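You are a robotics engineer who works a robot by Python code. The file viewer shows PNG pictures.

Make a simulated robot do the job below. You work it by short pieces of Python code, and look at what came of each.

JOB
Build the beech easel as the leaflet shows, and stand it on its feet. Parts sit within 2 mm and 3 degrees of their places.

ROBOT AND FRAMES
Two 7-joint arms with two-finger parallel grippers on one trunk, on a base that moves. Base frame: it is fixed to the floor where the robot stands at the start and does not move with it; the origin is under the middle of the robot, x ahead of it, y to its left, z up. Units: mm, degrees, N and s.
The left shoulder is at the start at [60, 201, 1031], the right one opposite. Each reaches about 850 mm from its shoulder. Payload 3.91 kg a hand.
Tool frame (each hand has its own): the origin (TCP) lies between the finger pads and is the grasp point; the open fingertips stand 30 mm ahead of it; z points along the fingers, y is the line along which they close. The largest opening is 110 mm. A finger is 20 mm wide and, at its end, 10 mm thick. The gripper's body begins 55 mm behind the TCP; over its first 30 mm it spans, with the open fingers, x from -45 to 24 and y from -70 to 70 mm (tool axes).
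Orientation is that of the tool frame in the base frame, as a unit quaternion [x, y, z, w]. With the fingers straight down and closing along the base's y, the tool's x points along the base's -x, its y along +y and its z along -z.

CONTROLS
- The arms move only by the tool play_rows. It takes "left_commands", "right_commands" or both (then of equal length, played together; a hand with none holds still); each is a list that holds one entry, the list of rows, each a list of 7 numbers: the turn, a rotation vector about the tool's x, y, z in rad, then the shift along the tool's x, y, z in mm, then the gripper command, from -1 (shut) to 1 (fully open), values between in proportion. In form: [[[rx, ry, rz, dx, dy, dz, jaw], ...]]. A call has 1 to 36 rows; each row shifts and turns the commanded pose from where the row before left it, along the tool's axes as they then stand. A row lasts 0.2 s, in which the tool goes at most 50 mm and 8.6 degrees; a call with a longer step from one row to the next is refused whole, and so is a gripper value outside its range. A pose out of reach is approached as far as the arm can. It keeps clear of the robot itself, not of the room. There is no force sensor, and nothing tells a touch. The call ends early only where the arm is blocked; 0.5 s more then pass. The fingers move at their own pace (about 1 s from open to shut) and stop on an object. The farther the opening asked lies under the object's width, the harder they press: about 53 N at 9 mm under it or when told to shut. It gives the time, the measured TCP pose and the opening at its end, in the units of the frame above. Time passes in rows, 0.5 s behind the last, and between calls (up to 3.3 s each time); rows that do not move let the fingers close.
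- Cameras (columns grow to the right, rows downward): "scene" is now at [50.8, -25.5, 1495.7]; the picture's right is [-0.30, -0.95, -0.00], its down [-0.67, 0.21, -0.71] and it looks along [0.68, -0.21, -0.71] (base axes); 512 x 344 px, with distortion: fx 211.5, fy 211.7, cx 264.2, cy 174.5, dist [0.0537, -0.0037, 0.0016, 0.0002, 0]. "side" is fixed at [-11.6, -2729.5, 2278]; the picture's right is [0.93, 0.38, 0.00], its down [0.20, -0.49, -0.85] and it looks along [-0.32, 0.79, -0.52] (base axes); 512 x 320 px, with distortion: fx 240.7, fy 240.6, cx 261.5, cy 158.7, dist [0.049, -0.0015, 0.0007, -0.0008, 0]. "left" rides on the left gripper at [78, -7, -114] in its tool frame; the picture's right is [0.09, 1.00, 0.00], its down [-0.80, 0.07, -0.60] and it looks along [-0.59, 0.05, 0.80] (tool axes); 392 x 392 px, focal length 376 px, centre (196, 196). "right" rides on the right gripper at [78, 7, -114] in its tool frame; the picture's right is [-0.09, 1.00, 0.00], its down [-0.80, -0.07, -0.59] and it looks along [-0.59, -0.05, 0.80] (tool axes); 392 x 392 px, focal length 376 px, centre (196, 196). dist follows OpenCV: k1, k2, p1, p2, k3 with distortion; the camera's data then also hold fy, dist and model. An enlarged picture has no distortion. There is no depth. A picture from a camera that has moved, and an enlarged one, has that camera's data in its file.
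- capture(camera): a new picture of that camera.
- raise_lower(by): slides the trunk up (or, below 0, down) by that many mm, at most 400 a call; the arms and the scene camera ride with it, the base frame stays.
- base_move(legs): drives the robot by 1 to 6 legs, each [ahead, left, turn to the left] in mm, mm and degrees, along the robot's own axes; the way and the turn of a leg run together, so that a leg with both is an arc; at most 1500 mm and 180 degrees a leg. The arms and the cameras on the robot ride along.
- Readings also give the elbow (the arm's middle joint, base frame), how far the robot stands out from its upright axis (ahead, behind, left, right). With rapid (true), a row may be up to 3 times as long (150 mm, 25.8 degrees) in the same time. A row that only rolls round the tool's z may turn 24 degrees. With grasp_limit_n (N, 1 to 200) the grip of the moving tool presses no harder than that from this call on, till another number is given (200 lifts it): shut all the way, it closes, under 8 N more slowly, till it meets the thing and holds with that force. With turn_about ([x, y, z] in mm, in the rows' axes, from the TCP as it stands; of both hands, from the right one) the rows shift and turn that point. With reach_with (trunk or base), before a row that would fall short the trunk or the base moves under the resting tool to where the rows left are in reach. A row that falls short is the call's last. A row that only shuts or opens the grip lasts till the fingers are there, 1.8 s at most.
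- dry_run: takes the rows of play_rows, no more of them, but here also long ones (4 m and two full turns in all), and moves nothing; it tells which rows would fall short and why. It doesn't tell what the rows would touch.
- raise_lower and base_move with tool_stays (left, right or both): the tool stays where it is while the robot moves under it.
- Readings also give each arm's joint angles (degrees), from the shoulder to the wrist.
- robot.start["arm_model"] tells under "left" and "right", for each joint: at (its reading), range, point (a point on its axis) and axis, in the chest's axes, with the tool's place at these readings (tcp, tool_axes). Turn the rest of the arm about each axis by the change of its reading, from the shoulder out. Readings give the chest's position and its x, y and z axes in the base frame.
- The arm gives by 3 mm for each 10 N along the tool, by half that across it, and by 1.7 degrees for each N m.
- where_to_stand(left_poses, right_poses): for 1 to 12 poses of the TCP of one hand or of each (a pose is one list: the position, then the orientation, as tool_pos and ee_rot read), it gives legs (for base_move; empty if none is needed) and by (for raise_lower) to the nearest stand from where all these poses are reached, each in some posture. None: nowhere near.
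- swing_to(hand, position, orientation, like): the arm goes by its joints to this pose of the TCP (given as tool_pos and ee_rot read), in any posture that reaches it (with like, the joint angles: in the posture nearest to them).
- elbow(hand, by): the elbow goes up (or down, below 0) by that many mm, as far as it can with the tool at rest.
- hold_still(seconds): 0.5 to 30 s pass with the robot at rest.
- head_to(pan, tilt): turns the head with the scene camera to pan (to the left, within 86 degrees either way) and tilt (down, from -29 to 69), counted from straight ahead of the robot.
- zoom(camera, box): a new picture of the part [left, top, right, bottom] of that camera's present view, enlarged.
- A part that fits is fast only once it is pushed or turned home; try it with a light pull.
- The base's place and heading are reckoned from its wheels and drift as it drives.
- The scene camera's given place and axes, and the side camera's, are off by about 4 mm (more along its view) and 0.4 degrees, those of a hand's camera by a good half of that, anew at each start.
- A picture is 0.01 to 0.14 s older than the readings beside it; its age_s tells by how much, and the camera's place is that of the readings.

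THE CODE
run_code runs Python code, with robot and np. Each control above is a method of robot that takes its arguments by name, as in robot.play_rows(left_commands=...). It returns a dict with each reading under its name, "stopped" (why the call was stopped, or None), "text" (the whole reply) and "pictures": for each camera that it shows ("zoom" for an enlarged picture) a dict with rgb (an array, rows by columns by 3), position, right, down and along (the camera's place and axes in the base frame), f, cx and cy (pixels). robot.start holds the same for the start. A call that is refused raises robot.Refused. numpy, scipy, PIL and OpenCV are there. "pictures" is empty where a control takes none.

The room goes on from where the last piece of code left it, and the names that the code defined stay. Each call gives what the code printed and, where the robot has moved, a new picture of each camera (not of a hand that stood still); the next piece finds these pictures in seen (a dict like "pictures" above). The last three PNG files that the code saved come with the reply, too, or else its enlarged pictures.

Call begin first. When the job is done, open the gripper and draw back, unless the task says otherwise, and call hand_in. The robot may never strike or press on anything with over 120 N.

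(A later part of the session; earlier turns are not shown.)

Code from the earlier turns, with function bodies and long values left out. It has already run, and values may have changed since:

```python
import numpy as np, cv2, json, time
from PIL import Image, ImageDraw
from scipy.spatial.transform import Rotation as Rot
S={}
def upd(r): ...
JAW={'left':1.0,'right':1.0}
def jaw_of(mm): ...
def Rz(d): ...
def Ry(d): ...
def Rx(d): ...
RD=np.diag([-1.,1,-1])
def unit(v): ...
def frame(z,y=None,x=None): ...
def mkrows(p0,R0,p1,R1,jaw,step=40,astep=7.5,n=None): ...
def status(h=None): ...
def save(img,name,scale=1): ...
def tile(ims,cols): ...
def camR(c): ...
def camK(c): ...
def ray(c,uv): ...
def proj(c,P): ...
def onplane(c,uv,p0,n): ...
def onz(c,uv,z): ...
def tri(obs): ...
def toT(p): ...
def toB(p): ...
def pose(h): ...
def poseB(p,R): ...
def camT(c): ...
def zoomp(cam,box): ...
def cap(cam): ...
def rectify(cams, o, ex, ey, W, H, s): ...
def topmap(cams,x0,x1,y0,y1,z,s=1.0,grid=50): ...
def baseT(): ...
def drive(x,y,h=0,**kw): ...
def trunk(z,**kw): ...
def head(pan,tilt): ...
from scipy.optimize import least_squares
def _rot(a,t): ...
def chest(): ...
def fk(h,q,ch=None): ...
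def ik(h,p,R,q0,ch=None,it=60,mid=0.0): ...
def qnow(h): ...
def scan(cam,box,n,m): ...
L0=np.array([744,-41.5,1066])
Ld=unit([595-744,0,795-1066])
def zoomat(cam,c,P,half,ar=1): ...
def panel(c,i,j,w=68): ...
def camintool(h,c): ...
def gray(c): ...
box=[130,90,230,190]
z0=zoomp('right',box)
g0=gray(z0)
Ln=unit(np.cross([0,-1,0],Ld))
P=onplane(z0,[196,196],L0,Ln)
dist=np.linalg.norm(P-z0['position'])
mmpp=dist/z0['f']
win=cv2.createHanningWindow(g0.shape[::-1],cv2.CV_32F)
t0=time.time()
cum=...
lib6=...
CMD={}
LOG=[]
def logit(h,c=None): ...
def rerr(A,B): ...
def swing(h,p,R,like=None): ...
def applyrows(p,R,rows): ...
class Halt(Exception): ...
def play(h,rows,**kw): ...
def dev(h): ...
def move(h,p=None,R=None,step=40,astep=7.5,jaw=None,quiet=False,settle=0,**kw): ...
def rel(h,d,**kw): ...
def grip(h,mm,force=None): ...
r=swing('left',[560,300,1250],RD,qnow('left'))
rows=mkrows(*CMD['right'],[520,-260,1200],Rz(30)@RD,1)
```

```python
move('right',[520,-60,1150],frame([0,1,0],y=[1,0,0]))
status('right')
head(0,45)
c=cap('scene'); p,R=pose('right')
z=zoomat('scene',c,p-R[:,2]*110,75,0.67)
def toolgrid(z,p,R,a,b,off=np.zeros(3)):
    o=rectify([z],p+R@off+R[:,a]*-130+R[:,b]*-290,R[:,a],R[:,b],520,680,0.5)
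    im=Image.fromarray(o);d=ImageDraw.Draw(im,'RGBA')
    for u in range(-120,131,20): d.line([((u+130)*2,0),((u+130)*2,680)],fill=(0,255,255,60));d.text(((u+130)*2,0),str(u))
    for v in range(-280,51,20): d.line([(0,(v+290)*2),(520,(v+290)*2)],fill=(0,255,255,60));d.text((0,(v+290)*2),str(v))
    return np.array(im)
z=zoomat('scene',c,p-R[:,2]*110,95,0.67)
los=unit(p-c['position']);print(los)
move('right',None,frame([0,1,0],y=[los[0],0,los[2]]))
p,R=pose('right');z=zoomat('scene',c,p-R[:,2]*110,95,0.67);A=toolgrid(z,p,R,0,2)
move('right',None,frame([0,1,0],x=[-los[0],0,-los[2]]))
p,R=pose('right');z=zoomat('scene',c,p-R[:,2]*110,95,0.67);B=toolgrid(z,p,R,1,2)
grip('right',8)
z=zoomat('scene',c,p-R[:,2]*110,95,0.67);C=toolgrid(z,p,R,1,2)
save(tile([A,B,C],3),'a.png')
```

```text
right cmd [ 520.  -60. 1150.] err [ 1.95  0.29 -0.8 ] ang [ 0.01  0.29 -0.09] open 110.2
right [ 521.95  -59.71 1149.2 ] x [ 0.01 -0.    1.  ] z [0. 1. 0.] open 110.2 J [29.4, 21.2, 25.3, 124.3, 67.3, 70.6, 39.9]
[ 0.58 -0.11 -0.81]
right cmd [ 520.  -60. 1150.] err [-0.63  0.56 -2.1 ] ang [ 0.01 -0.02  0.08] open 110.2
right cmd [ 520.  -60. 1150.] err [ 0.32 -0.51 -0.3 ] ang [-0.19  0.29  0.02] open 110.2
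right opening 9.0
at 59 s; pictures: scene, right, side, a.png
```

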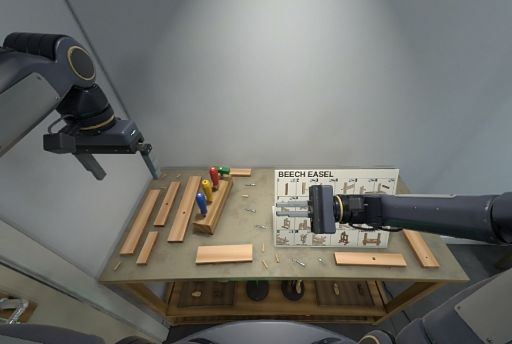

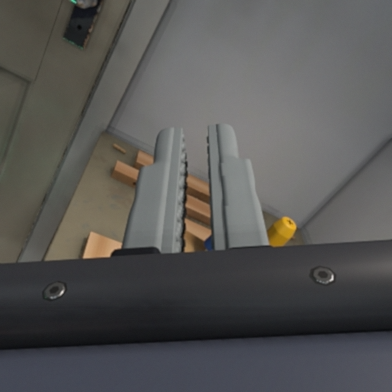

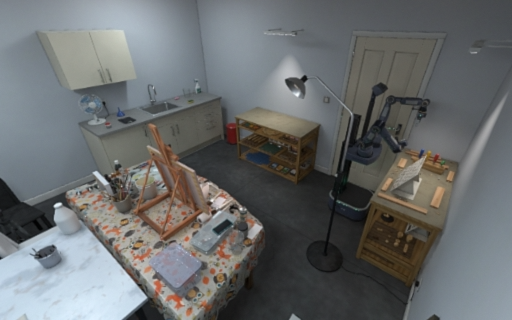

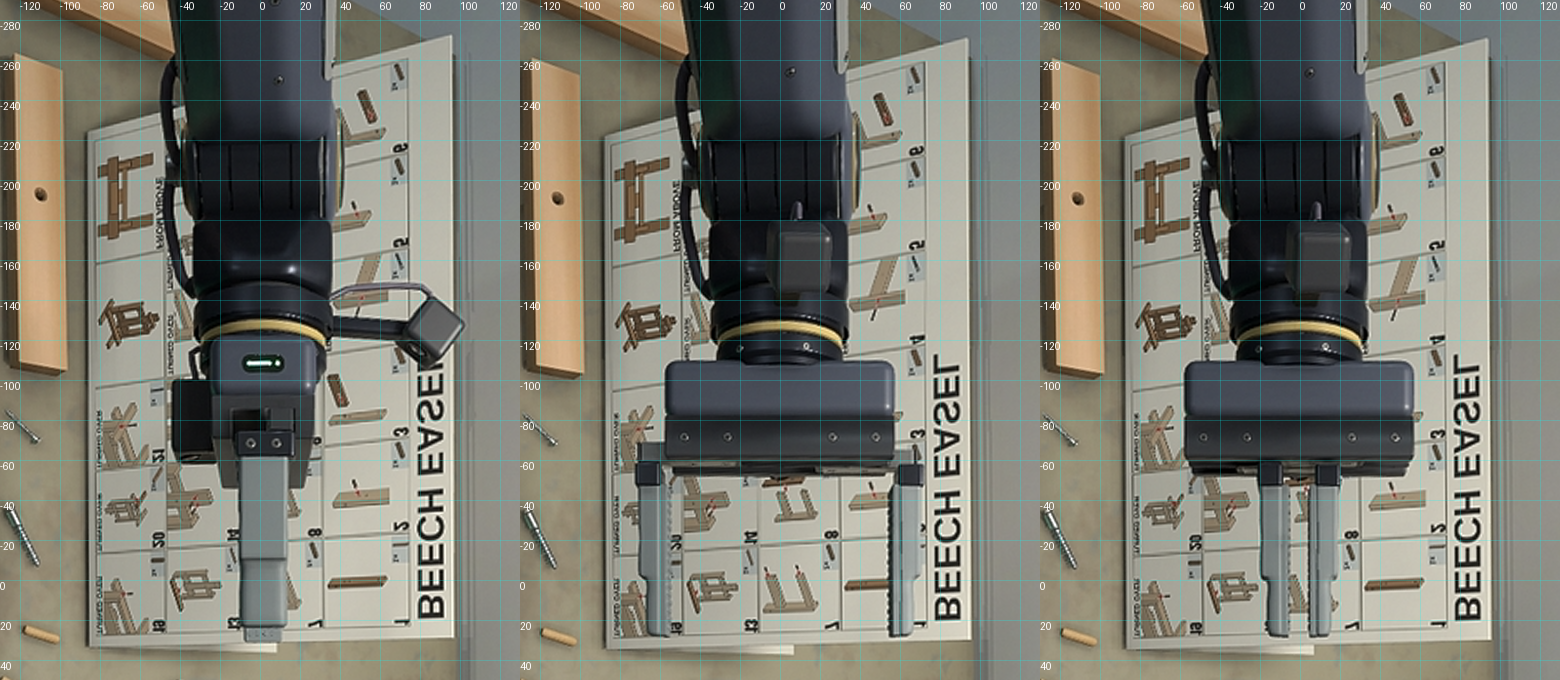

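```python
lib7=r'''
ZT=795.0
def boxsdf(P,c,R,hs):
    q=np.abs((P-c)@R)-hs
    return np.linalg.norm(np.maximum(q,0),axis=1)+np.minimum(q.max(1),0)
_Ld=unit([149,0,271])
OBS={'table':(np.array([760,-64,ZT-400]),np.eye(3),np.array([270,616,400.])),
 'back':(np.array([1135,0,1000.]),np.eye(3),np.array([100,3000,2000.])),
 'leftwall':(np.array([0,655,1000.]),np.eye(3),np.array([3000,100,2000.])),
 'handle':(np.array([290,530,1020.]),np.eye(3),np.array([90,45,40.])),
 'lamp':(np.array([240,-860,1000.]),np.eye(3),np.array([30,30,1000.])),
 'leaf':(np.array([669,-252,931.]),frame(_Ld,y=[0,1,0]),np.array([3,213,156.])),
 'leafleg':(np.array([720,-252,870.]),np.eye(3),np.array([52,150,75.])),
 'block':(np.array([785,212,835.]),Rz(-9),np.array([145,38,45.])),
 'tools':(np.array([785,212,920.]),Rz(-9),np.array([125,17,125.]))}
def _grid(xs,ys,zs): return np.array([[x,y,z] for x in xs for y in ys for z in zs],float)
def handpts(h,op):
    s=-7 if h=='left' else 7
    o=op/2
    fing=np.vstack([_grid([-10,10],[-o-10,-o,o,o+10],[30,15,0]),_grid([-11,11],[-o-14,-o,o,o+14],[-5,-25,-45,-65])])
    body=np.vstack([_grid([-24,0,24],[-55,-28,0,28,55],[-55,-80,-105]),_grid([-45],[-25,0,25],[-58,-80,-100]),_grid([50,70,100],[s-15,s+15],[-110,-125,-145])])
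    return fing,body
def armspheres(h,q,ch=None,op=110):
    p,R,pts,ax=fk(h,q,ch)
    f,b=handpts(h,op)
    P=[b@R.T+p];r=[np.zeros(len(b))]
    for a,bb,n,ra,rb in [(p-R[:,2]*125,pts[5],4,36,45),(pts[5],pts[3],9,45,56),(pts[3],pts[1],7,58,62)]:
        t=np.linspace(0,1,n);P.append(a+(bb-a)*t[:,None]);r.append(ra+(rb-ra)*t)
    return f@R.T+p,np.vstack(P),np.concatenate(r)
def clearance(h,q,ch=None,op=110,skip=(),fingers=True):
    f,P,r=armspheres(h,q,ch,op);best=(1e9,'')
    for k,o in OBS.items():
        if k in skip: continue
        d=(boxsdf(P,*o)-r);i=d.argmin()
        if d[i]<best[0]:best=(float(d[i]),k+':%d'%i)
        if fingers:
            d=boxsdf(f,*o).min()
            if d<best[0]:best=(float(d),k+':f')
    return best
def armarm(ql,qr,ch=None,opl=110,opr=110):
    f1,P1,r1=armspheres('left',ql,ch,opl);f2,P2,r2=armspheres('right',qr,ch,opr)
    P1=np.vstack([f1,P1]);r1=np.r_[np.zeros(len(f1)),r1];P2=np.vstack([f2,P2]);r2=np.r_[np.zeros(len(f2)),r2]
    return float((np.linalg.norm(P1[:,None]-P2[None],axis=2)-r1[:,None]-r2[None]).min())
def other(h): return 'left' if h=='right' else 'right'
def check(h,poses,q=None,start=None,ch=None,op=None,skip=(),fingers=True,verbose=True,qo=None):
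    q=qnow(h) if q is None else np.array(q,float); p0,R0=CMD[h] if start is None else start
    op=S[h+'_opening'] if op is None else op; qo=qnow(other(h)) if qo is None else qo
    out=[]
    for p1,R1 in poses:
        p1=np.array(p1,float);rv=Rot.from_matrix(R0.T@R1).as_rotvec()
        n=int(max(1,np.ceil(np.linalg.norm(p1-p0)/30),np.ceil(np.degrees(np.linalg.norm(rv))/8)))
        worst=(1e9,'');we=0;aa=1e9
        for i in range(1,n+1):
            q,e=ik(h,p0+(p1-p0)*i/n,R0@Rot.from_rotvec(rv*i/n).as_matrix(),q,ch,it=15)
            we=max(we,e);worst=min(worst,clearance(h,q,ch,op,skip,fingers))
            oo=S[other(h)+'_opening']
            aa=min(aa,armarm(q,qo,ch,op,oo) if h=='left' else armarm(qo,q,ch,oo,op))
        out.append((we,worst,aa,q.copy()))
        if verbose: print('chk',p1.round(),'ikerr %.1f'%we,'clear %.0f %s'%worst,'arm %.0f'%aa,q.round())
        p0,R0=p1,R1
    return out
def go(h,p=None,R=None,minc=12,skip=(),fingers=True,mina=10,**kw):
    p=CMD[h][0] if p is None else np.array(p,float);R=CMD[h][1] if R is None else R
    op=max(S[h+'_opening'],kw.get('jaw') or 0)
    we,worst,aa,q=check(h,[(p,R)],skip=skip,fingers=fingers,verbose=False,op=op)[0]
    if we>2 or worst[0]<minc or aa<mina: raise Halt('go %s to %s refused: ikerr %.1f clear %s arm %.0f q %s'%(h,p,we,worst,aa,q.round()))
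    return move(h,p,R,**kw)
def Rdown(yaw=0,pitch=0,roll=0):
    # yaw about vertical; pitch>0 tips the fingers away from the camera side (forward for yaw 0)
    return Rz(yaw)@RD@Ry(-pitch)@Rx(roll)
'''
open('/workdir/lib7.py','w').write(lib7);exec(lib7)
print(Rdown(0,20))
go('right',[500,-60,1130],RD,jaw=110)
views=[]
tgt=np.array([590,-30,810.])
for yaw,pit,roll,d in [(0,0,0,260),(0,-15,0,200),(35,-10,0,230),(70,-10,0,260),(70,-25,10,220),(-35,-10,0,200),(-70,-10,0,220),(-100,-15,0,230),(-50,-25,-15,200),(0,-10,-25,220),(0,-10,20,260),(0,15,0,260),(0,-30,0,250)]:
    R=Rdown(yaw,pit,roll); cam=np.array([78,7,-114]); dr=unit([-0.59+0.8*0.25,-0.05,0.8+0.6*0.25])
    p=tgt-R@(cam+dr*(d+110))
    views.append((p,R))
o=check('right',views)
```

```text
[[-0.94  0.    0.34]
 [ 0.    1.    0.  ]
 [-0.34  0.   -0.94]]
right cmd [ 500.  -60. 1130.] err [-1.16 -0.29 -0.8 ] ang [-0.24  0.08 -0.27] open 109.8
chk [ 528.  -19. 1038.] ikerr 0.0 clear 146 leafleg:f arm 207 [-15.  31.  27. 108. -33.  62.  61.]
chk [596. -22. 987.] ikerr 0.0 clear 58 leaf:45 arm 208 [ -9.  49.  25.  88. -29.  73.  47.]
chk [ 572.  -31. 1016.] ikerr 0.3 clear 63 leaf:45 arm 202 [ -8.  44.  32.  95. -38.  75.  23.]
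chk [ 572.  -47. 1045.] ikerr 0.3 clear 67 leaf:f arm 199 [ -5.  41.  39.  97. -44.  81.  -8.]
chk [563.  18. 999.] ikerr 0.0 clear 61 leaf:f arm 86 [-24.  57.  31.  89. -53.  90.   4.]
chk [587. -18. 987.] ikerr 0.0 clear 60 leaf:f arm 92 [-12.  43.  19.  96. -25.  60.  80.]
chk [ 594.  -14. 1006.] ikerr 0.3 clear 51 leaf:f arm 183 [-17.  38.  12.  98. -19.  54. 110.]
chk [ 599.  -34. 1017.] ikerr 0.0 clear 28 leaf:f arm 192 [-18.  32.   6. 104. -13.  45. 131.]
chk [585. -81. 980.] ikerr 0.0 clear 26 leaf:f arm 228 [ 14.  35.  27. 109.  -9.  42.  69.]
chk [ 574. -102.  992.] ikerr 0.2 clear 45 leaf:f arm 279 [ 24.  36.  39. 107. -19.  54.  28.]
chk [ 565.   58. 1028.] ikerr 0.0 clear 87 leaf:45 arm 67 [-29.  57.  25.  76. -37.  93.  63.]
chk [ 471.  -19. 1014.] ikerr 0.0 clear 134 tools:f arm 91 [-25.  25.  27. 128. -51.  48.  88.]
chk [ 649.  -19. 1029.] ikerr 0.1 clear 15 leaf:46 arm 192 [-10.  61.  27.  59. -24. 101.  39.]
at 63 s; pictures: scene, right, side
```

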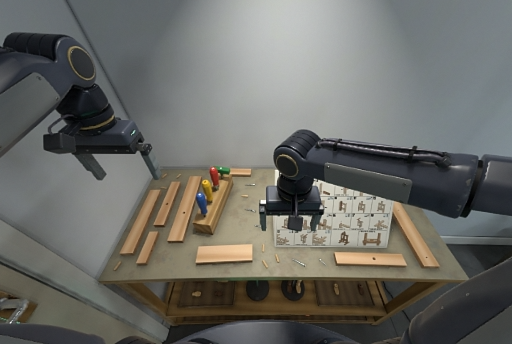

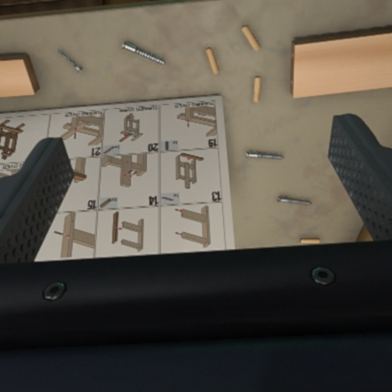

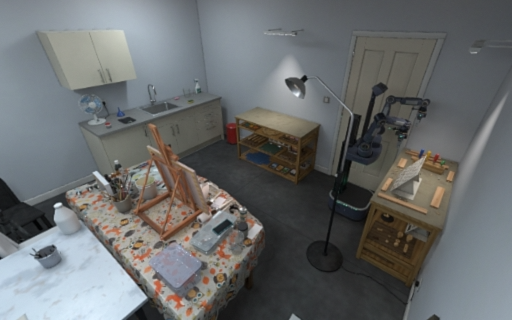

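```python
lib8=r'''
def hires(cam,box=(0,0,392,262),k=3):
    l,t,r,b=box; sz=392/k if cam in('left','right') else None
    if sz: sx=sy=sz
    else: sx,sy=512/k,340/k
    n=int(np.ceil((r-l)/sx-0.02));m=int(np.ceil((b-t)/sy-0.02))
    zs=[]
    for j in range(m):
        for i in range(n):
            x0=l+(r-l)*i/n;x1=l+(r-l)*(i+1)/n;y0=t+(b-t)*j/m;y1=t+(b-t)*(j+1)/m
            zs.append(zoomp(cam,[max(0,np.floor(x0)-1),max(0,np.floor(y0)-1),min(392 if sz else 512,np.ceil(x1)+1),min(392 if sz else 344,np.ceil(y1)+1)]))
    f0,cx0,cy0=(376.,196.,196.) if sz else (211.5,264.2,174.5)
    c=dict(zs[0]);c['f']=f0*k;c['cx']=(cx0-l)*k;c['cy']=(cy0-t)*k
    W=int((r-l)*k);H=int((b-t)*k);out=np.zeros((H,W,3),np.uint8)
    u,v=np.meshgrid(np.arange(W)+.5,np.arange(H)+.5)
    for z in zs:
        uu=((u-c['cx'])/c['f']*z['f']+z['cx']).astype(np.float32);vv=((v-c['cy'])/c['f']*z['f']+z['cy']).astype(np.float32)
        hh,ww=z['rgb'].shape[:2];ok=(uu>=0)&(uu<=ww)&(vv>=0)&(vv<=hh)
        out[ok]=cv2.remap(np.ascontiguousarray(z['rgb']),uu-.5,vv-.5,cv2.INTER_CUBIC,borderMode=cv2.BORDER_REPLICATE)[ok]
    c['rgb']=out
    if sz: c['h']=cam;c['tcp']=pose(cam);c['cmd']=CMD[cam];c['q']=qnow(cam);c['ch']=chest();c['op']=S[cam+'_opening']
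    return c
def gray(c): return cv2.cvtColor(np.ascontiguousarray(c['rgb'] if isinstance(c,dict) else c),cv2.COLOR_RGB2GRAY).astype(np.float32)
'''
open('/workdir/lib8.py','w').write(lib8);exec(lib8)
CAL=[];t0=time.time()
for p,R in views[:12]:
    go('right',p,R,settle=3,quiet=True)
    CAL.append(hires('right'))
print(time.time()-t0)
for c in CAL: print(c['tcp'][0]-c['cmd'][0], fk('right',c['q'],c['ch'])[0]-c['cmd'][0], c['cmd'][1].T@(c['position']-c['cmd'][0]))
save(tile([cv2.resize(c['rgb'],None,fx=1/3,fy=1/3,interpolation=cv2.INTER_AREA) for c in CAL],4),'b.png')
save(CAL[1]['rgb'],'a.png')
go('right',[480,-250,1150],RD)
```

```text
64.70137000083923
[ 0.56  2.01 -2.47] [-2.47  1.81 -1.66] [  77.67    8.96 -111.93]
[ 1.14 -0.21 -0.01] [-1.22  0.18 -0.56] [  77.27    7.68 -112.53]
[0.17 0.93 0.13] [-1.52  1.95  0.37] [  77.23    7.98 -113.75]
[0.83 1.58 0.46] [-0.44  2.12  1.46] [  75.97    6.6  -115.52]
[-0.23  0.47 -1.11] [-2.03  1.97 -0.12] [  76.01    7.49 -115.34]
[ 1.78  0.81 -0.99] [-0.52  1.57 -0.71] [  76.7     7.47 -112.8 ]
[0.42 1.03 0.09] [-1.72  0.8  -1.05] [  77.89    7.44 -113.29]
[ 0.7   1.21 -0.03] [-1.76  1.35 -0.43] [  78.35    5.75 -113.98]
[0.88 0.7  0.02] [-0.98  0.96 -0.02] [  76.24    6.49 -113.75]
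[-0.57 -0.03  0.04] [-2.08  0.3   0.55] [  78.25    6.96 -115.47]
[0.08 1.67 0.3 ] [-2.56  1.97 -0.28] [  78.73    8.84 -113.46]
[ 1.95 -0.06 -1.37] [-1.07  0.7  -0.39] [  77.02    6.84 -112.49]
right cmd [ 480. -250. 1150.] err [2.07 0.44 1.6 ] ang [-0.08 -0.24  0.31] open 109.8
at 89 s; pictures: scene, right, side, b.png, a.png
```

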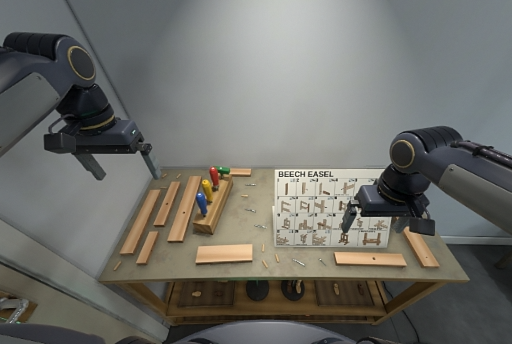

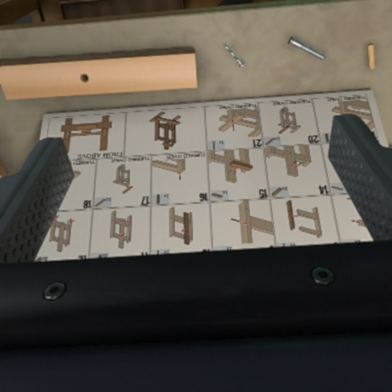

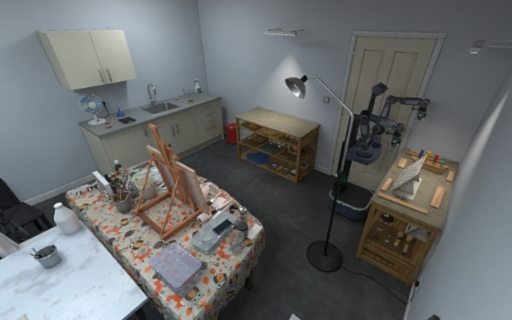

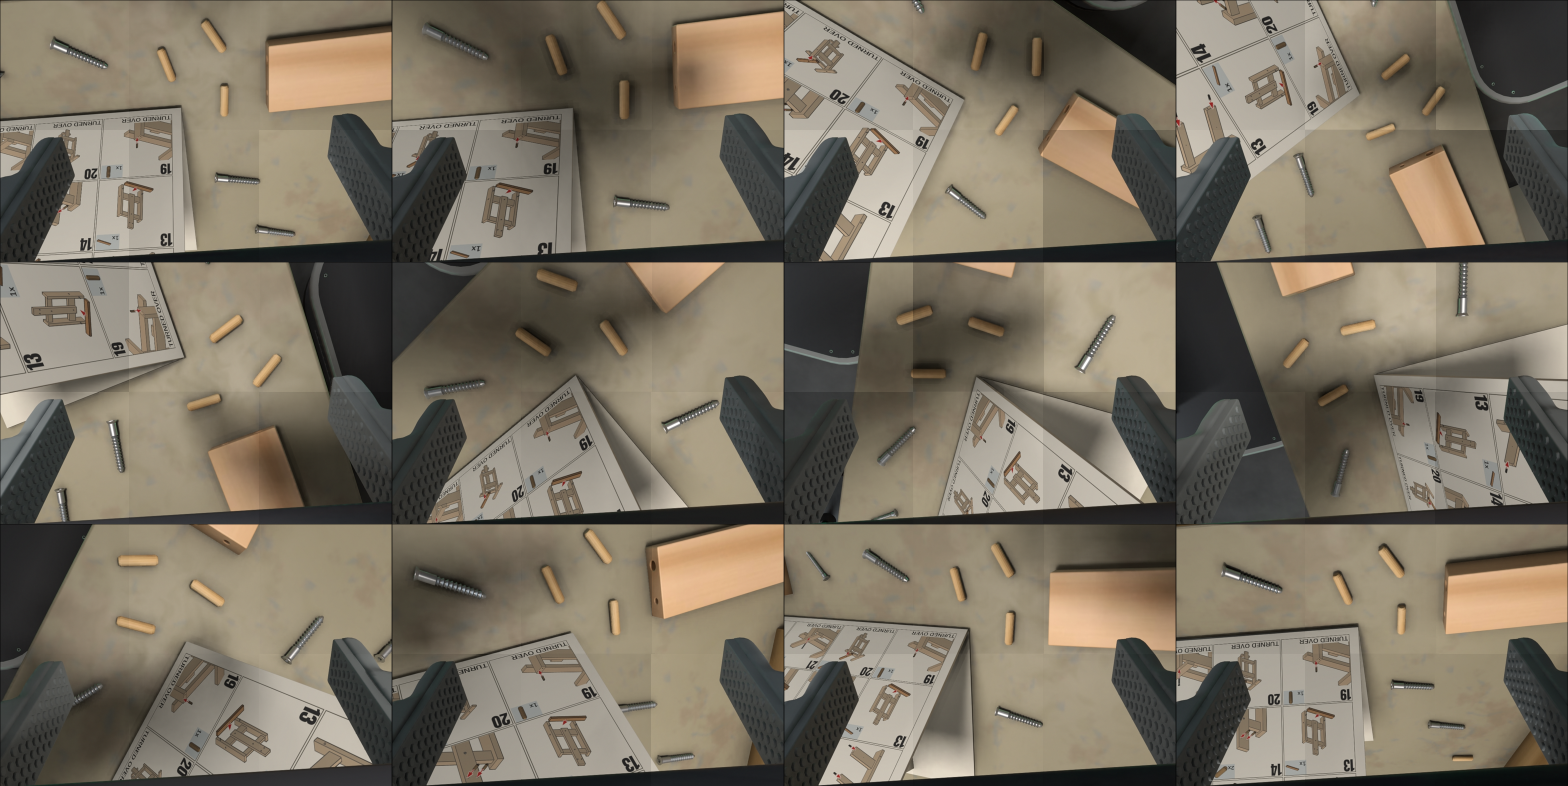

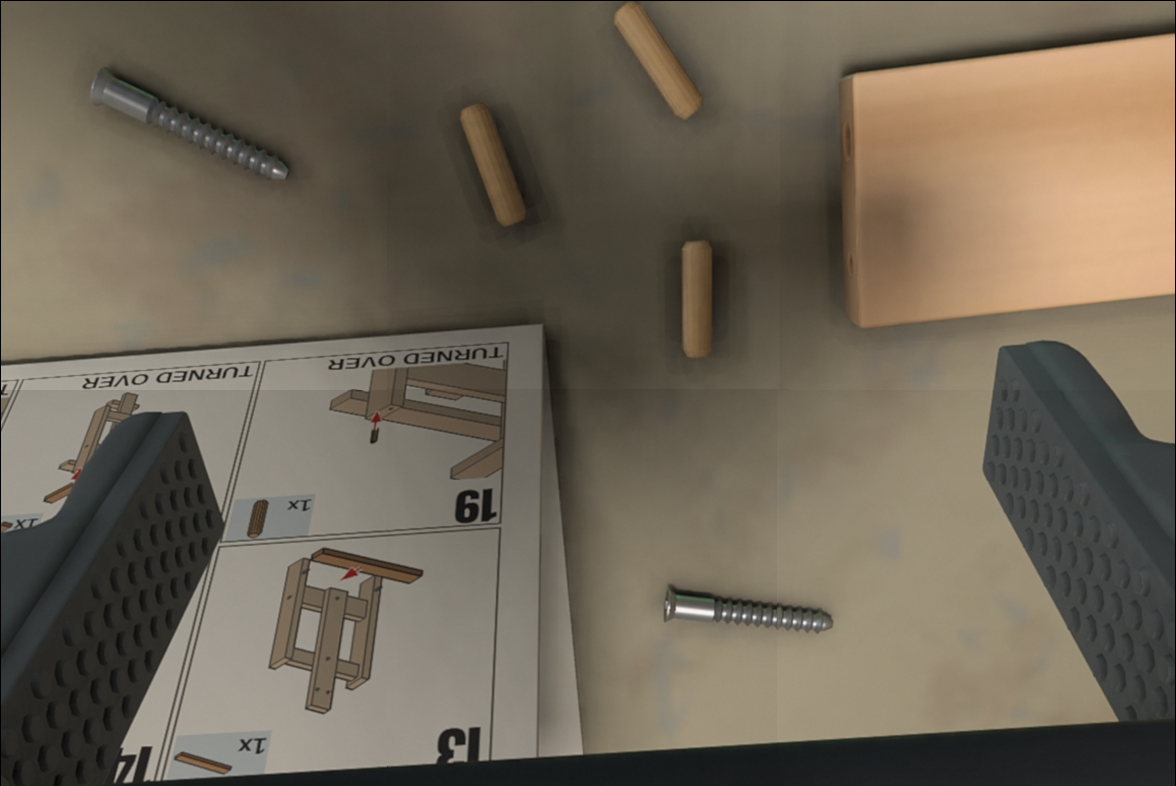

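```python
for bx in ([0,0,132,132],[100,100,166,166],[100.5,100.5,166.5,166.5],[0,0,392,392],[100,100,200,150]):
    z=zoomp('right',bx); k=z['f']/376; print(bx,z['rgb'].shape,z['f'],z['cx'],z['cy'],'l,t=',196-z['cx']/k,196-z['cy']/k,'w',z['rgb'].shape[1]/k)
go('right',[450,-380,1180],RD)
viewsL=[]
tgt=np.array([590,-30,810.])
for yaw,pit,roll,d in [(0,0,0,260),(0,-15,0,200),(-35,-10,0,230),(-70,-10,0,260),(-100,-15,-10,220),(-50,-25,-15,220),(0,-10,-20,230),(35,-10,0,210),(65,-10,0,260),(50,-25,15,230),(0,-10,25,260),(0,15,0,260)]:
    R=Rdown(yaw,pit,roll); cam=np.array([78,-7,-114]); dr=unit([-0.59+0.8*0.25,0.05,0.8+0.6*0.25])
    viewsL.append((tgt-R@(cam+dr*(d+110)),R))
o=check('left',[([500,60,1150],RD)]+viewsL)
if min(x[1][0] for x in o)>18 and max(x[0] for x in o)<2:
    go('left',[500,60,1150],RD)
    for p,R in viewsL:
        go('left',p,R,settle=3,quiet=True)
        CAL.append(hires('left'))
    go('left',[500,200,1150],RD)
    save(tile([cv2.resize(c['rgb'],None,fx=1/3,fy=1/3,interpolation=cv2.INTER_AREA) for c in CAL[12:]],4),'b.png')
```

```text
[0, 0, 132, 132] (392, 392, 3) 1117.9 582.1 582.1 l,t= 0.21361481348958478 0.21361481348958478 w 131.84721352536005
[100, 100, 166, 166] (392, 392, 3) 2235.8 570.2 570.2 l,t= 100.10805975489758 100.10805975489758 w 65.92360676268002
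[100.5, 100.5, 166.5, 166.5] (392, 392, 3) 2235.8 567.2 567.2 l,t= 100.61257715359156 100.61257715359156 w 65.92360676268002
[0, 0, 392, 392] (392, 392, 3) 376.4 196.0 196.0 l,t= 0.20828905419767807 0.20828905419767807 w 391.58342189160464
[100, 100, 200, 150] (392, 392, 3) 1475.7 376.3 474.3 l,t= 100.12089178017212 75.15104696076439 w 99.87937927763095
right cmd [ 450. -380. 1180.] err [1.02 1.84 0.7 ] ang [-0.08 -0.24  0.42] open 109.8
chk [ 500.   60. 1150.] ikerr 0.0 clear 169 tools:f arm 270 [-37.  12.   2. 105. -16.  77.  44.]
chk [ 528.  -41. 1038.] ikerr 0.0 clear 145 leafleg:f arm 190 [-41.  35.   2. 102. -19.  59.  54.]
chk [596. -38. 987.] ikerr 0.0 clear 58 leaf:45 arm 216 [-28.  51.   3.  82. -12.  71.  40.]
chk [ 572.  -29. 1016.] ikerr 0.3 clear 66 leaf:48 arm 247 [-30.  45.   9.  89. -23.  71.  16.]
chk [ 572.  -13. 1045.] ikerr 0.3 clear 80 leaf:f arm 247 [-27.  41.  16.  91. -31.  76. -13.]
chk [ 548.  -25. 1002.] ikerr 0.0 clear 67 leaf:f arm 200 [-33.  42.  17. 105. -49.  64. -22.]
chk [567. -94. 995.] ikerr 0.0 clear 57 leaf:f arm 126 [-43.  64.   8.  70. -33.  91.  10.]
chk [ 572. -107. 1001.] ikerr 0.3 clear 65 leaf:f arm 130 [-45.  63.  -0.  67. -19.  87.  53.]
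chk [586. -43. 996.] ikerr 0.0 clear 47 leafleg:f arm 155 [-34.  45.  -4.  91.  -6.  59.  72.]
chk [ 591.  -54. 1045.] ikerr 0.0 clear 48 leafleg:f arm 209 [-41.  40. -11.  89.  -0.  60.  99.]
chk [ 581.   25. 1009.] ikerr 0.1 clear 52 leaf:f arm 244 [-14.  31.   1. 107.  13.  43.  60.]
chk [ 565.   56. 1029.] ikerr 0.2 clear 67 leaf:f arm 279 [ -4.  28.  11. 106.   3.  54.  17.]
chk [ 471.  -41. 1014.] ikerr 0.1 clear 135 tools:13 arm 120 [-56.  30.  -3. 120. -35.  43.  80.]
left cmd [ 500.   60. 1150.] err [-0.59 -1.07 -0.5 ] ang [0.11 0.02 0.31] open 110.0
left cmd [ 500.  200. 1150.] err [-1.33 -1.57  3.2 ] ang [-0.08 -0.24 -0.05] open 110.0
at 116 s; pictures: scene, right, left, side, b.png
```

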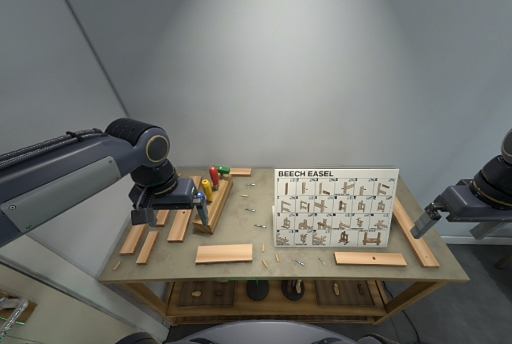

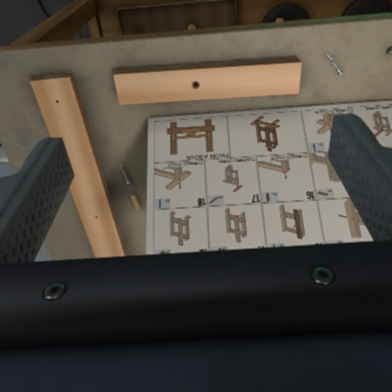

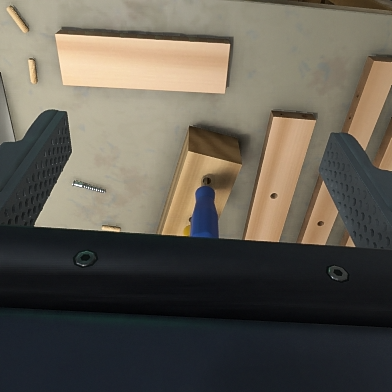

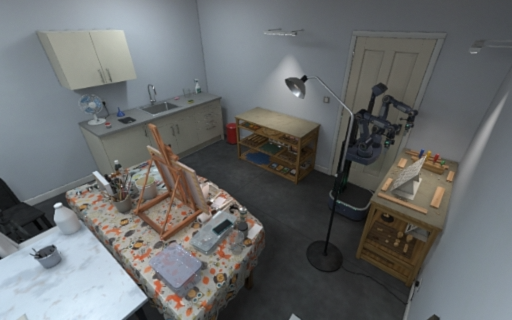

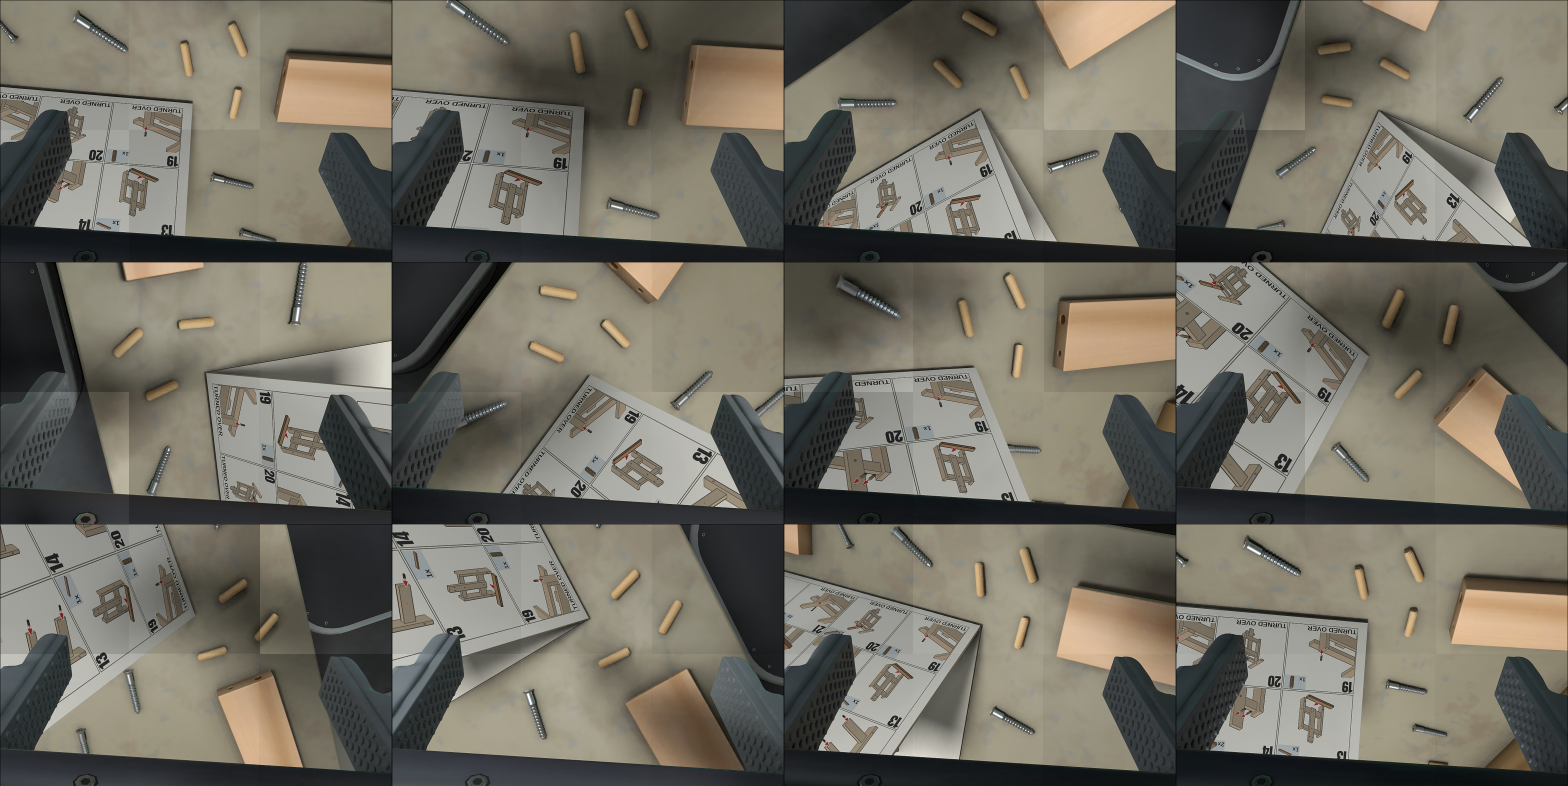

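```python
lib8=lib8.replace("(376.,196.,196.)","(376.4,196.,196.)");open('/workdir/lib8.py','w').write(lib8);exec(lib8)
def hp(g,s=6): return g/(cv2.GaussianBlur(g,(0,0),s)+5)
def subpix(r):
    _,mx,_,(x,y)=cv2.minMaxLoc(r)
    if 0<x<r.shape[1]-1 and 0<y<r.shape[0]-1:
        dx=.5*(r[y,x-1]-r[y,x+1])/(r[y,x-1]-2*r[y,x]+r[y,x+1]);dy=.5*(r[y-1,x]-r[y+1,x])/(r[y-1,x]-2*r[y,x]+r[y+1,x])
        return x+dx,y+dy,mx
    return x,y,0
def patch(c,P,ex,ey,half,s,ch=None):
    n=int(round(half/s));o=P-(ex+ey)*n*s
    im=rectify([c],o,ex,ey,2*n+1,2*n+1,s)
    return gray(im) if ch is None else ch(im)
def redness(im): im=im.astype(np.float32); return (im[...,0]-im[...,1])/(im.sum(2)+20)
Ld=unit([595-744,0,795-1066]);Lx=np.array([0,-1.,0])
refc=CAL[0]
im=rectify([refc],np.array([595,-35,795.])-Ld*170,Lx,Ld,600,680,0.25)
cs=cv2.goodFeaturesToTrack(gray(im),90,0.03,22)[:,0]
FE=[(np.array([595,-35,795.])-Ld*170+Lx*u*.25+Ld*v*.25,Lx,Ld,6,None) for u,v in cs if im[max(0,int(v)-30):int(v)+30,max(0,int(u)-30):int(u)+30].mean()>110 and u>45]
print(len(FE))
tm=topmap([refc],490,700,-60,110,ZT+4,0.25,10)
save(tile([im,tm],2),'a.png')
```

```text
74
at 116 s; pictures: a.png
```

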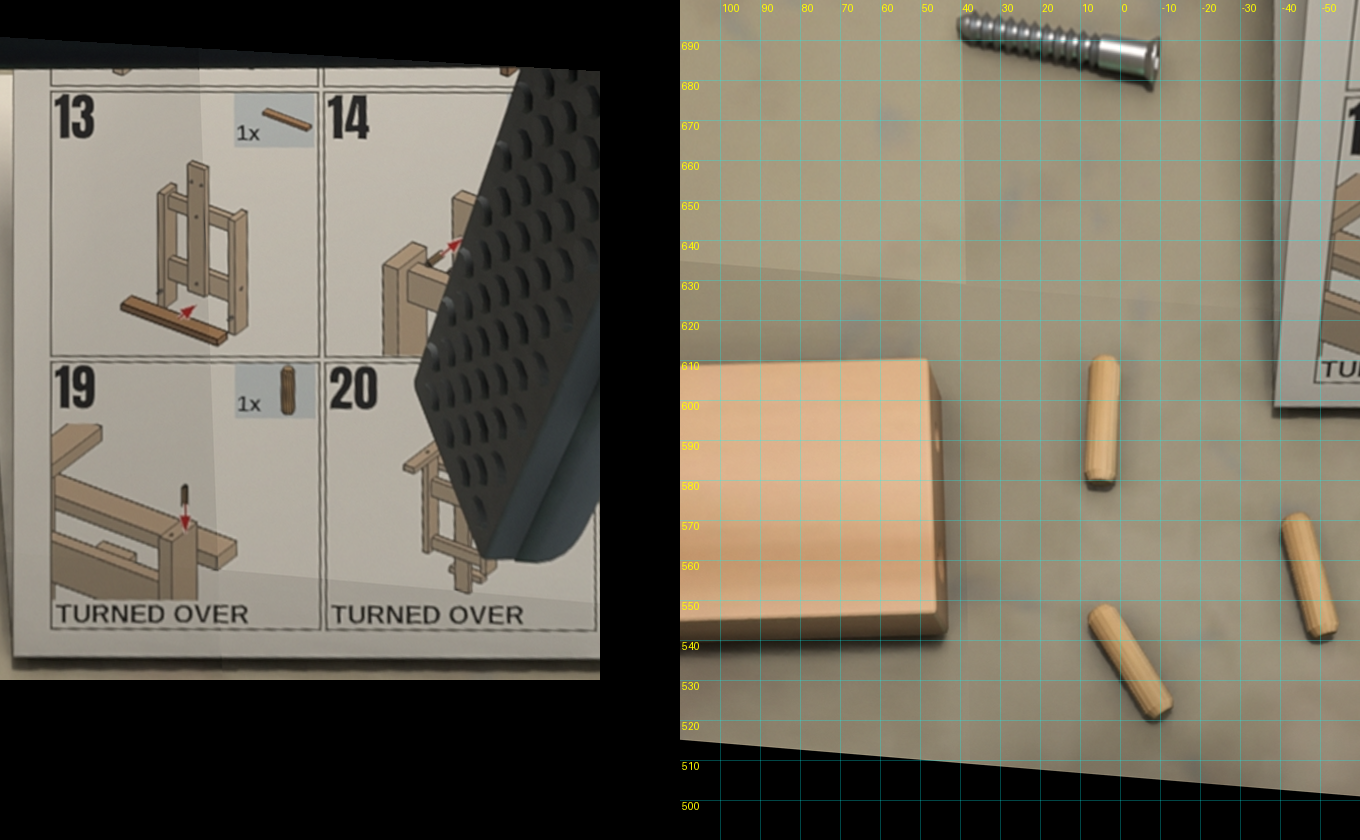

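```python
def blob(c,P,half=24,s=0.2,z=None):
    n=int(half/s);o=P-np.array([-1,-1,0])*n*s
    im=rectify([c],o,[0,-1,0],[-1,0,0],2*n+1,2*n+1,s)
    f=cv2.GaussianBlur(im.astype(np.float32),(0,0),1)
    r=(f[...,0]-f[...,1])/(f.sum(2)+20)
    bg=np.median(r);fg=np.percentile(r,96)
    m=(r>(bg+fg)/2).astype(np.uint8)
    m=cv2.morphologyEx(m,cv2.MORPH_OPEN,np.ones((5,5)))
    k,lab,st,ce=cv2.connectedComponentsWithStats(m)
    best=None
    for i in range(1,k):
        a=st[i,4]*s*s;d=np.linalg.norm(ce[i]-n)*s
        if 190<a<420 and d<12 and (best is None or d<best[0]): best=(d,i,a)
    if best is None: return None
    v,u=np.nonzero(lab==best[1])
    Q=o+u[:,None]*s*np.array([0,-1,0])+v[:,None]*s*np.array([-1,0,0])
    if (im[cv2.dilate((lab==best[1]).astype(np.uint8),np.ones((7,7)))>0].sum(1)==0).any(): return None
    w,V=np.linalg.eigh(np.cov(Q[:,:2].T))
    return Q.mean(0),np.r_[V[:,1],0],best[2]
OB=[];PTS=[]
for P,ex,ey,hf,_ in FE:
    t=hp(patch(refc,P,ex,ey,hf,.25),12);ob=[]
    for i,c in enumerate(CAL):
        g=patch(c,P,ex,ey,hf+7,.25)
        if (g==0).mean()>0.2: continue
        x,y,mx=subpix(cv2.matchTemplate(hp(g,12),t,cv2.TM_CCOEFF_NORMED))
        if mx>0.85: ob.append((i,proj(c,P+ex*(x-28)*.25+ey*(y-28)*.25),1.0))
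    if len(ob)>=5:
        OB+=[(len(PTS),*o) for o in ob];PTS.append(P)
nl=len(PTS)
for P in ([595,4,ZT+4],[535,-2,ZT+4],[556,-47,ZT+4]):
    P=np.array(P,float)
    for i,c in enumerate(CAL):
        b=blob(c,P)
        if b is not None: OB.append((len(PTS),i,proj(c,b[0]),1.0))
    PTS.append(P)
print(nl,len(OB),np.bincount([o[1] for o in OB]))
pi=np.array([o[0] for o in OB]);ci=np.array([o[1] for o in OB]);uv=np.array([o[2] for o in OB])
# nominal camera in tool, averaged
NOM={}
for h in ('left','right'):
    cs=[c for c in CAL if c['h']==h]
    NOM[h]=(np.array([78,-7 if h=='left' else 7,-114.]),Rot.from_matrix([c['tcp'][1].T@camR(c) for c in cs]).mean().as_matrix())
    print(h,np.mean([c['tcp'][1].T@(c['position']-c['tcp'][0]) for c in cs],0),NOM[h][1].round(4))
C0=np.array([c['position'] for c in CAL]);R0=np.array([camR(c) for c in CAL]);N=len(CAL);hi=np.array([c['h']=='right' for c in CAL]).astype(int)
f=CAL[0]['f'];cc=np.array([CAL[0]['cx'],CAL[0]['cy']])
TP=np.array([c['tcp'][0] for c in CAL]);TR=np.array([c['tcp'][1] for c in CAL])
def unpack(x):
    he=x[:12].reshape(2,6);d=x[12:12+6*N].reshape(N,6);P=x[12+6*N:].reshape(-1,3)
    Rc=R0@Rot.from_rotvec(np.radians(d[:,3:])).as_matrix();Cc=C0+d[:,:3]   # true nominal-camera pose
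    Rt=Rc@Rot.from_rotvec(np.radians(he[hi,3:])).as_matrix();Ct=Cc+np.einsum('nij,nj->ni',Rc,he[hi,:3])
    return he,d,P,Rc,Cc,Rt,Ct
NR=np.array([NOM[c['h']][1] for c in CAL]);NP_=np.array([NOM[c['h']][0] for c in CAL])
def res(x):
    he,d,P,Rc,Cc,Rt,Ct=unpack(x)
    Q=np.einsum('nji,nj->ni',Rt[ci],P[pi]-Ct[ci]);e=Q[:,:2]/Q[:,2:]*f+cc-uv
    Rtool=Rc@NR.transpose(0,2,1);ptool=Cc-np.einsum('nij,nj->ni',Rtool,NP_)
    er=np.degrees(Rot.from_matrix(Rtool@TR.transpose(0,2,1)).as_rotvec())
    return np.r_[e.ravel()/0.4,(d[:,:3]/0.8).ravel(),(d[:,3:]/0.08).ravel(),((ptool-TP)/0.8).ravel(),(er/0.08).ravel(),(he/[2,2,2,.25,.25,.25]).ravel()]
x0=np.r_[np.zeros(12+6*N),np.ravel(PTS)]
t0=time.time();sol=least_squares(res,x0,loss='soft_l1',f_scale=1.5,max_nfev=40);print(time.time()-t0)
he,d,P,Rc,Cc,Rt,Ct=unpack(sol.x);r=res(sol.x)
print('rms px',np.sqrt(np.mean(r[:2*len(OB)]**2))*.4,np.median(abs(r[:2*len(OB)]))*.4)
cov=np.linalg.inv(sol.jac.T@sol.jac)
print(he.round(3),np.sqrt(np.diag(cov))[:12].round(3));print(d.std(0),P[nl:])
Rtool=Rc@NR.transpose(0,2,1);ptool=Cc-np.einsum('nij,nj->ni',Rtool,NP_)
for i,c in enumerate(CAL): print(ptool[i]-c['cmd'][0],rerr(Rtool[i],c['cmd'][1]),'|fk',ptool[i]-fk(c['h'],c['q'],c['ch'])[0],rerr(Rtool[i],fk(c['h'],c['q'],c['ch'])[1]),'|rd',ptool[i]-TP[i],rerr(Rtool[i],TR[i]))
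```

```text
67 1269 [70 53 59 51 49 51 52  9 58 57 63 69 63 51 51 60 54 52 53 56 45 24 61 58]
left [  76.6    -6.6  -113.91] [[ 0.09 -0.8  -0.59]
 [ 1.    0.07  0.05]
 [-0.   -0.59  0.8 ]]
right [  77.72    6.77 -114.03] [[-0.09 -0.8  -0.59]
 [ 1.   -0.07 -0.05]
 [ 0.   -0.59  0.8 ]]
17.829766035079956
rms px 0.10915593315511765 0.058083515456672785
[[-1.2   0.44 -2.7   0.   -0.02  0.14]
 [-0.06 -1.31  2.    0.1  -0.14 -0.05]] [0.26 0.45 1.44 0.03 0.04 0.07 0.24 0.44 1.41 0.03 0.03 0.07]
[0.9  0.64 0.62 0.04 0.05 0.05] [[590.91   2.88 804.54]
 [532.19  -3.81 805.  ]
 [552.86 -47.67 804.94]]
[ 0.11  1.39 -1.95] [-0.09  0.11  0.2 ] |fk [ 2.57 -0.42 -0.29] [ 0.06  0.04 -0.02] |rd [-0.45 -0.62  0.52] [-0.08 -0.    0.13]
[ 0.71  0.17 -0.63] [-0.09  0.02  0.04] |fk [ 1.93 -0.01 -0.07] [ 0.08  0.12 -0.01] |rd [-0.43  0.38 -0.62] [ 0.03 -0.06 -0.02]
[0.94 1.1  0.06] [-0.15  0.04  0.11] |fk [ 2.46 -0.85 -0.31] [ 0.07  0.11 -0.08] |rd [ 0.77  0.17 -0.08] [ 0.02 -0.01  0.09]
[1.14 1.31 0.44] [-0.14  0.21  0.29] |fk [ 1.59 -0.8  -1.02] [0.07 0.08 0.05] |rd [ 0.31 -0.27 -0.02] [ 0.01  0.   -0.14]
[-0.24  0.88 -0.65] [-0.2   0.07  0.1 ] |fk [ 1.79 -1.09 -0.53] [-0.04  0.08  0.03] |rd [-0.02  0.41  0.46] [-0.05 -0.06 -0.06]
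[ 1.26  0.74 -0.92] [ 0.12 -0.02  0.07] |fk [ 1.78 -0.83 -0.21] [0.07 0.03 0.06] |rd [-0.52 -0.07  0.07] [ 0.12  0.03 -0.03]
[ 0.51  0.98 -0.67] [-0.1   0.13  0.14] |fk [2.24 0.18 0.38] [0.06 0.07 0.06] |rd [ 0.09 -0.05 -0.76] [ 0.05 -0.02 -0.04]
[ 0.3   0.94 -0.5 ] [-0.09 -0.06  0.09] |fk [ 2.06 -0.41 -0.08] [ 0.06  0.02 -0.06] |rd [-0.41 -0.27 -0.48] [-0.05 -0.03  0.07]
[ 1.21  0.68 -0.17] [ 0.29 -0.04 -0.11] |fk [ 2.19 -0.27 -0.14] [ 0.09  0.12 -0.03] |rd [ 0.33 -0.02 -0.18] [-0.09  0.04  0.13]
[0.55 0.03 0.43] [-0.14 -0.13  0.12] |fk [ 2.62 -0.27 -0.11] [0.08 0.19 0.04] |rd [1.11 0.06 0.39] [ 0.16 -0.08 -0.06]
[-0.06  1.46 -0.28] [-0.25 -0.1   0.11] |fk [ 2.5  -0.51  0.  ] [-0.01  0.17  0.07] |rd [-0.14 -0.2  -0.57] [-0.02  0.05 -0.05]
[ 1.69 -0.21 -0.66] [-0.08 -0.2   0.2 ] |fk [ 2.76 -0.9  -0.27] [ 0.03  0.15 -0.03] |rd [-0.27 -0.15  0.71] [-0.07  0.01 -0.08]
[ 0.86 -0.15 -0.93] [0.12 0.14 0.23] |fk [ 3.32 -0.41  0.31] [0.02 0.01 0.07] |rd [2.07 0.5  1.04] [ 0.    0.12 -0.08]
[-0.82 -0.79 -0.54] [-0.02  0.12  0.17] |fk [ 1.34 -0.27 -0.9 ] [ 0.12  0.12 -0.05] |rd [ 0.08  0.07 -0.23] [-0.01 -0.09  0.01]
[-0.09 -1.02 -0.1 ] [ 0.17 -0.   -0.06] |fk [ 1.41 -0.37 -0.96] [0.08 0.22 0.06] |rd [ 1.83  0.14 -0.54] [-0.06 -0.04 -0.  ]
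[ 0.02 -1.18  0.21] [ 0.15  0.16 -0.17] |fk [ 0.75 -1.25 -0.9 ] [-0.01  0.14 -0.11] |rd [ 0.42 -0.42 -0.55] [-0.05  0.04 -0.02]
[ 1.06 -0.18  0.42] [-0.09  0.05  0.02] |fk [ 0.8  -0.77 -0.44] [0.02 0.14 0.05] |rd [ 0.22 -0.67 -0.58] [-0.02 -0.06 -0.06]
[ 0.88 -0.65 -0.08] [ 0.05  0.15 -0.13] |fk [ 1.46 -0.92 -0.81] [0.   0.11 0.02] |rd [ 0.25 -0.35  0.17] [ 0.07  0.   -0.02]
[ 1.14  0.29 -0.51] [-0.01  0.15  0.01] |fk [ 1.79 -0.67 -0.12] [-0.06  0.11 -0.02] |rd [ 0.35 -1.69  0.15] [-0.03 -0.03  0.12]
[1.93 0.09 0.05] [ 0.25 -0.19  0.  ] |fk [2.57 0.17 0.15] [-0.03  0.09  0.07] |rd [0.68 0.04 0.4 ] [ 0.06 -0.02  0.01]
[0.44 1.02 0.91] [0.25 0.09 0.11] |fk [ 2.02  0.57 -0.26] [ 0.04  0.05 -0.06] |rd [-0.37  0.18 -1.25] [-0.1   0.02  0.04]
[ 1.81 -0.56 -0.54] [ 0.28 -0.07 -0.11] |fk [ 1.24 -0.9  -0.13] [ 0.03  0.1  -0.06] |rd [-0.29  1.   -0.64] [ 0.07 -0.02  0.02]
[ 1.55 -0.37 -0.53] [-0.19  0.06  0.24] |fk [ 1.09 -1.69  0.25] [-0.02  0.15 -0.09] |rd [ 0.29 -0.29  0.36] [-0.1   0.09 -0.01]
[1.52 2.01 1.16] [-0.17 -0.21  0.12] |fk [ 2.75 -1.5   0.1 ] [0.02 0.   0.07] |rd [0.98 0.34 0.13] [ 0.04  0.03 -0.01]
at 116 s; pictures: none, as the robot has not moved
```

```python
HE={}
for k,h in enumerate(('left','right')):
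    HE[h]=[NOM[h][0]+NOM[h][1]@he[k,:3],NOM[h][1]@Rot.from_rotvec(np.radians(he[k,3:])).as_matrix()]
    print(h,HE[h][0])
def intool(c,h=None):
    h=h or c['h'];c=dict(c);c['position']=HE[h][0].copy();c['right'],c['down'],c['along']=HE[h][1].T;return c
FI={}
for h in ('left','right'):
    for op in (110,60,20):
        o=grip(h,op);play(h,[[0,0,0,0,0,0,JAW[h]]]*2);o=S[h+'_opening']
        c=intool(cap(h),h)
        for s in (-1,1):
            z=intool(zoomat(h,c,[0,s*o/2,20],33),h)
            FI[h,op,s]=(z,o)
def fingerview(z,o,s):
    im=rectify([z],[-15,s*o/2,35],[1,0,0],[0,0,-1],300,300,0.1)
    im=np.clip(im*2.0,0,255).astype(np.uint8)
    cv2.rectangle(im,(50,50),(250,400),(0,255,0),1);return im
save(tile([fingerview(*FI[h,op,s],s) for h in ('left','right') for op in (110,60) for s in (-1,1)],4),'a.png')
def ov(z,o,s):
    im=z['rgb'].copy()
    P=np.array([[10,s*o/2,0],[10,s*o/2,30],[-10,s*o/2,30],[-10,s*o/2,0],[10,s*o/2,0],[10,s*(o/2+10),0],[10,s*(o/2+10),30],[10,s*o/2,30]])
    cv2.polylines(im,[((proj(z,P)-.5)*16).astype(np.int32)],False,(0,255,0),1,cv2.LINE_AA,4);return im
save(tile([ov(*FI[h,op,s],s) for h in ('left','right') for op in (110,20) for s in (-1,1)],4),'b.png')
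```

```text
left [  79.14   -8.31 -116.43]
right [  77.87    6.93 -111.62]
left opening 110.0
left opening 60.0
left opening 19.6
right opening 109.8
right opening 59.5
right opening 19.5
at 124 s; pictures: scene, right, left, side, a.png, b.png
```

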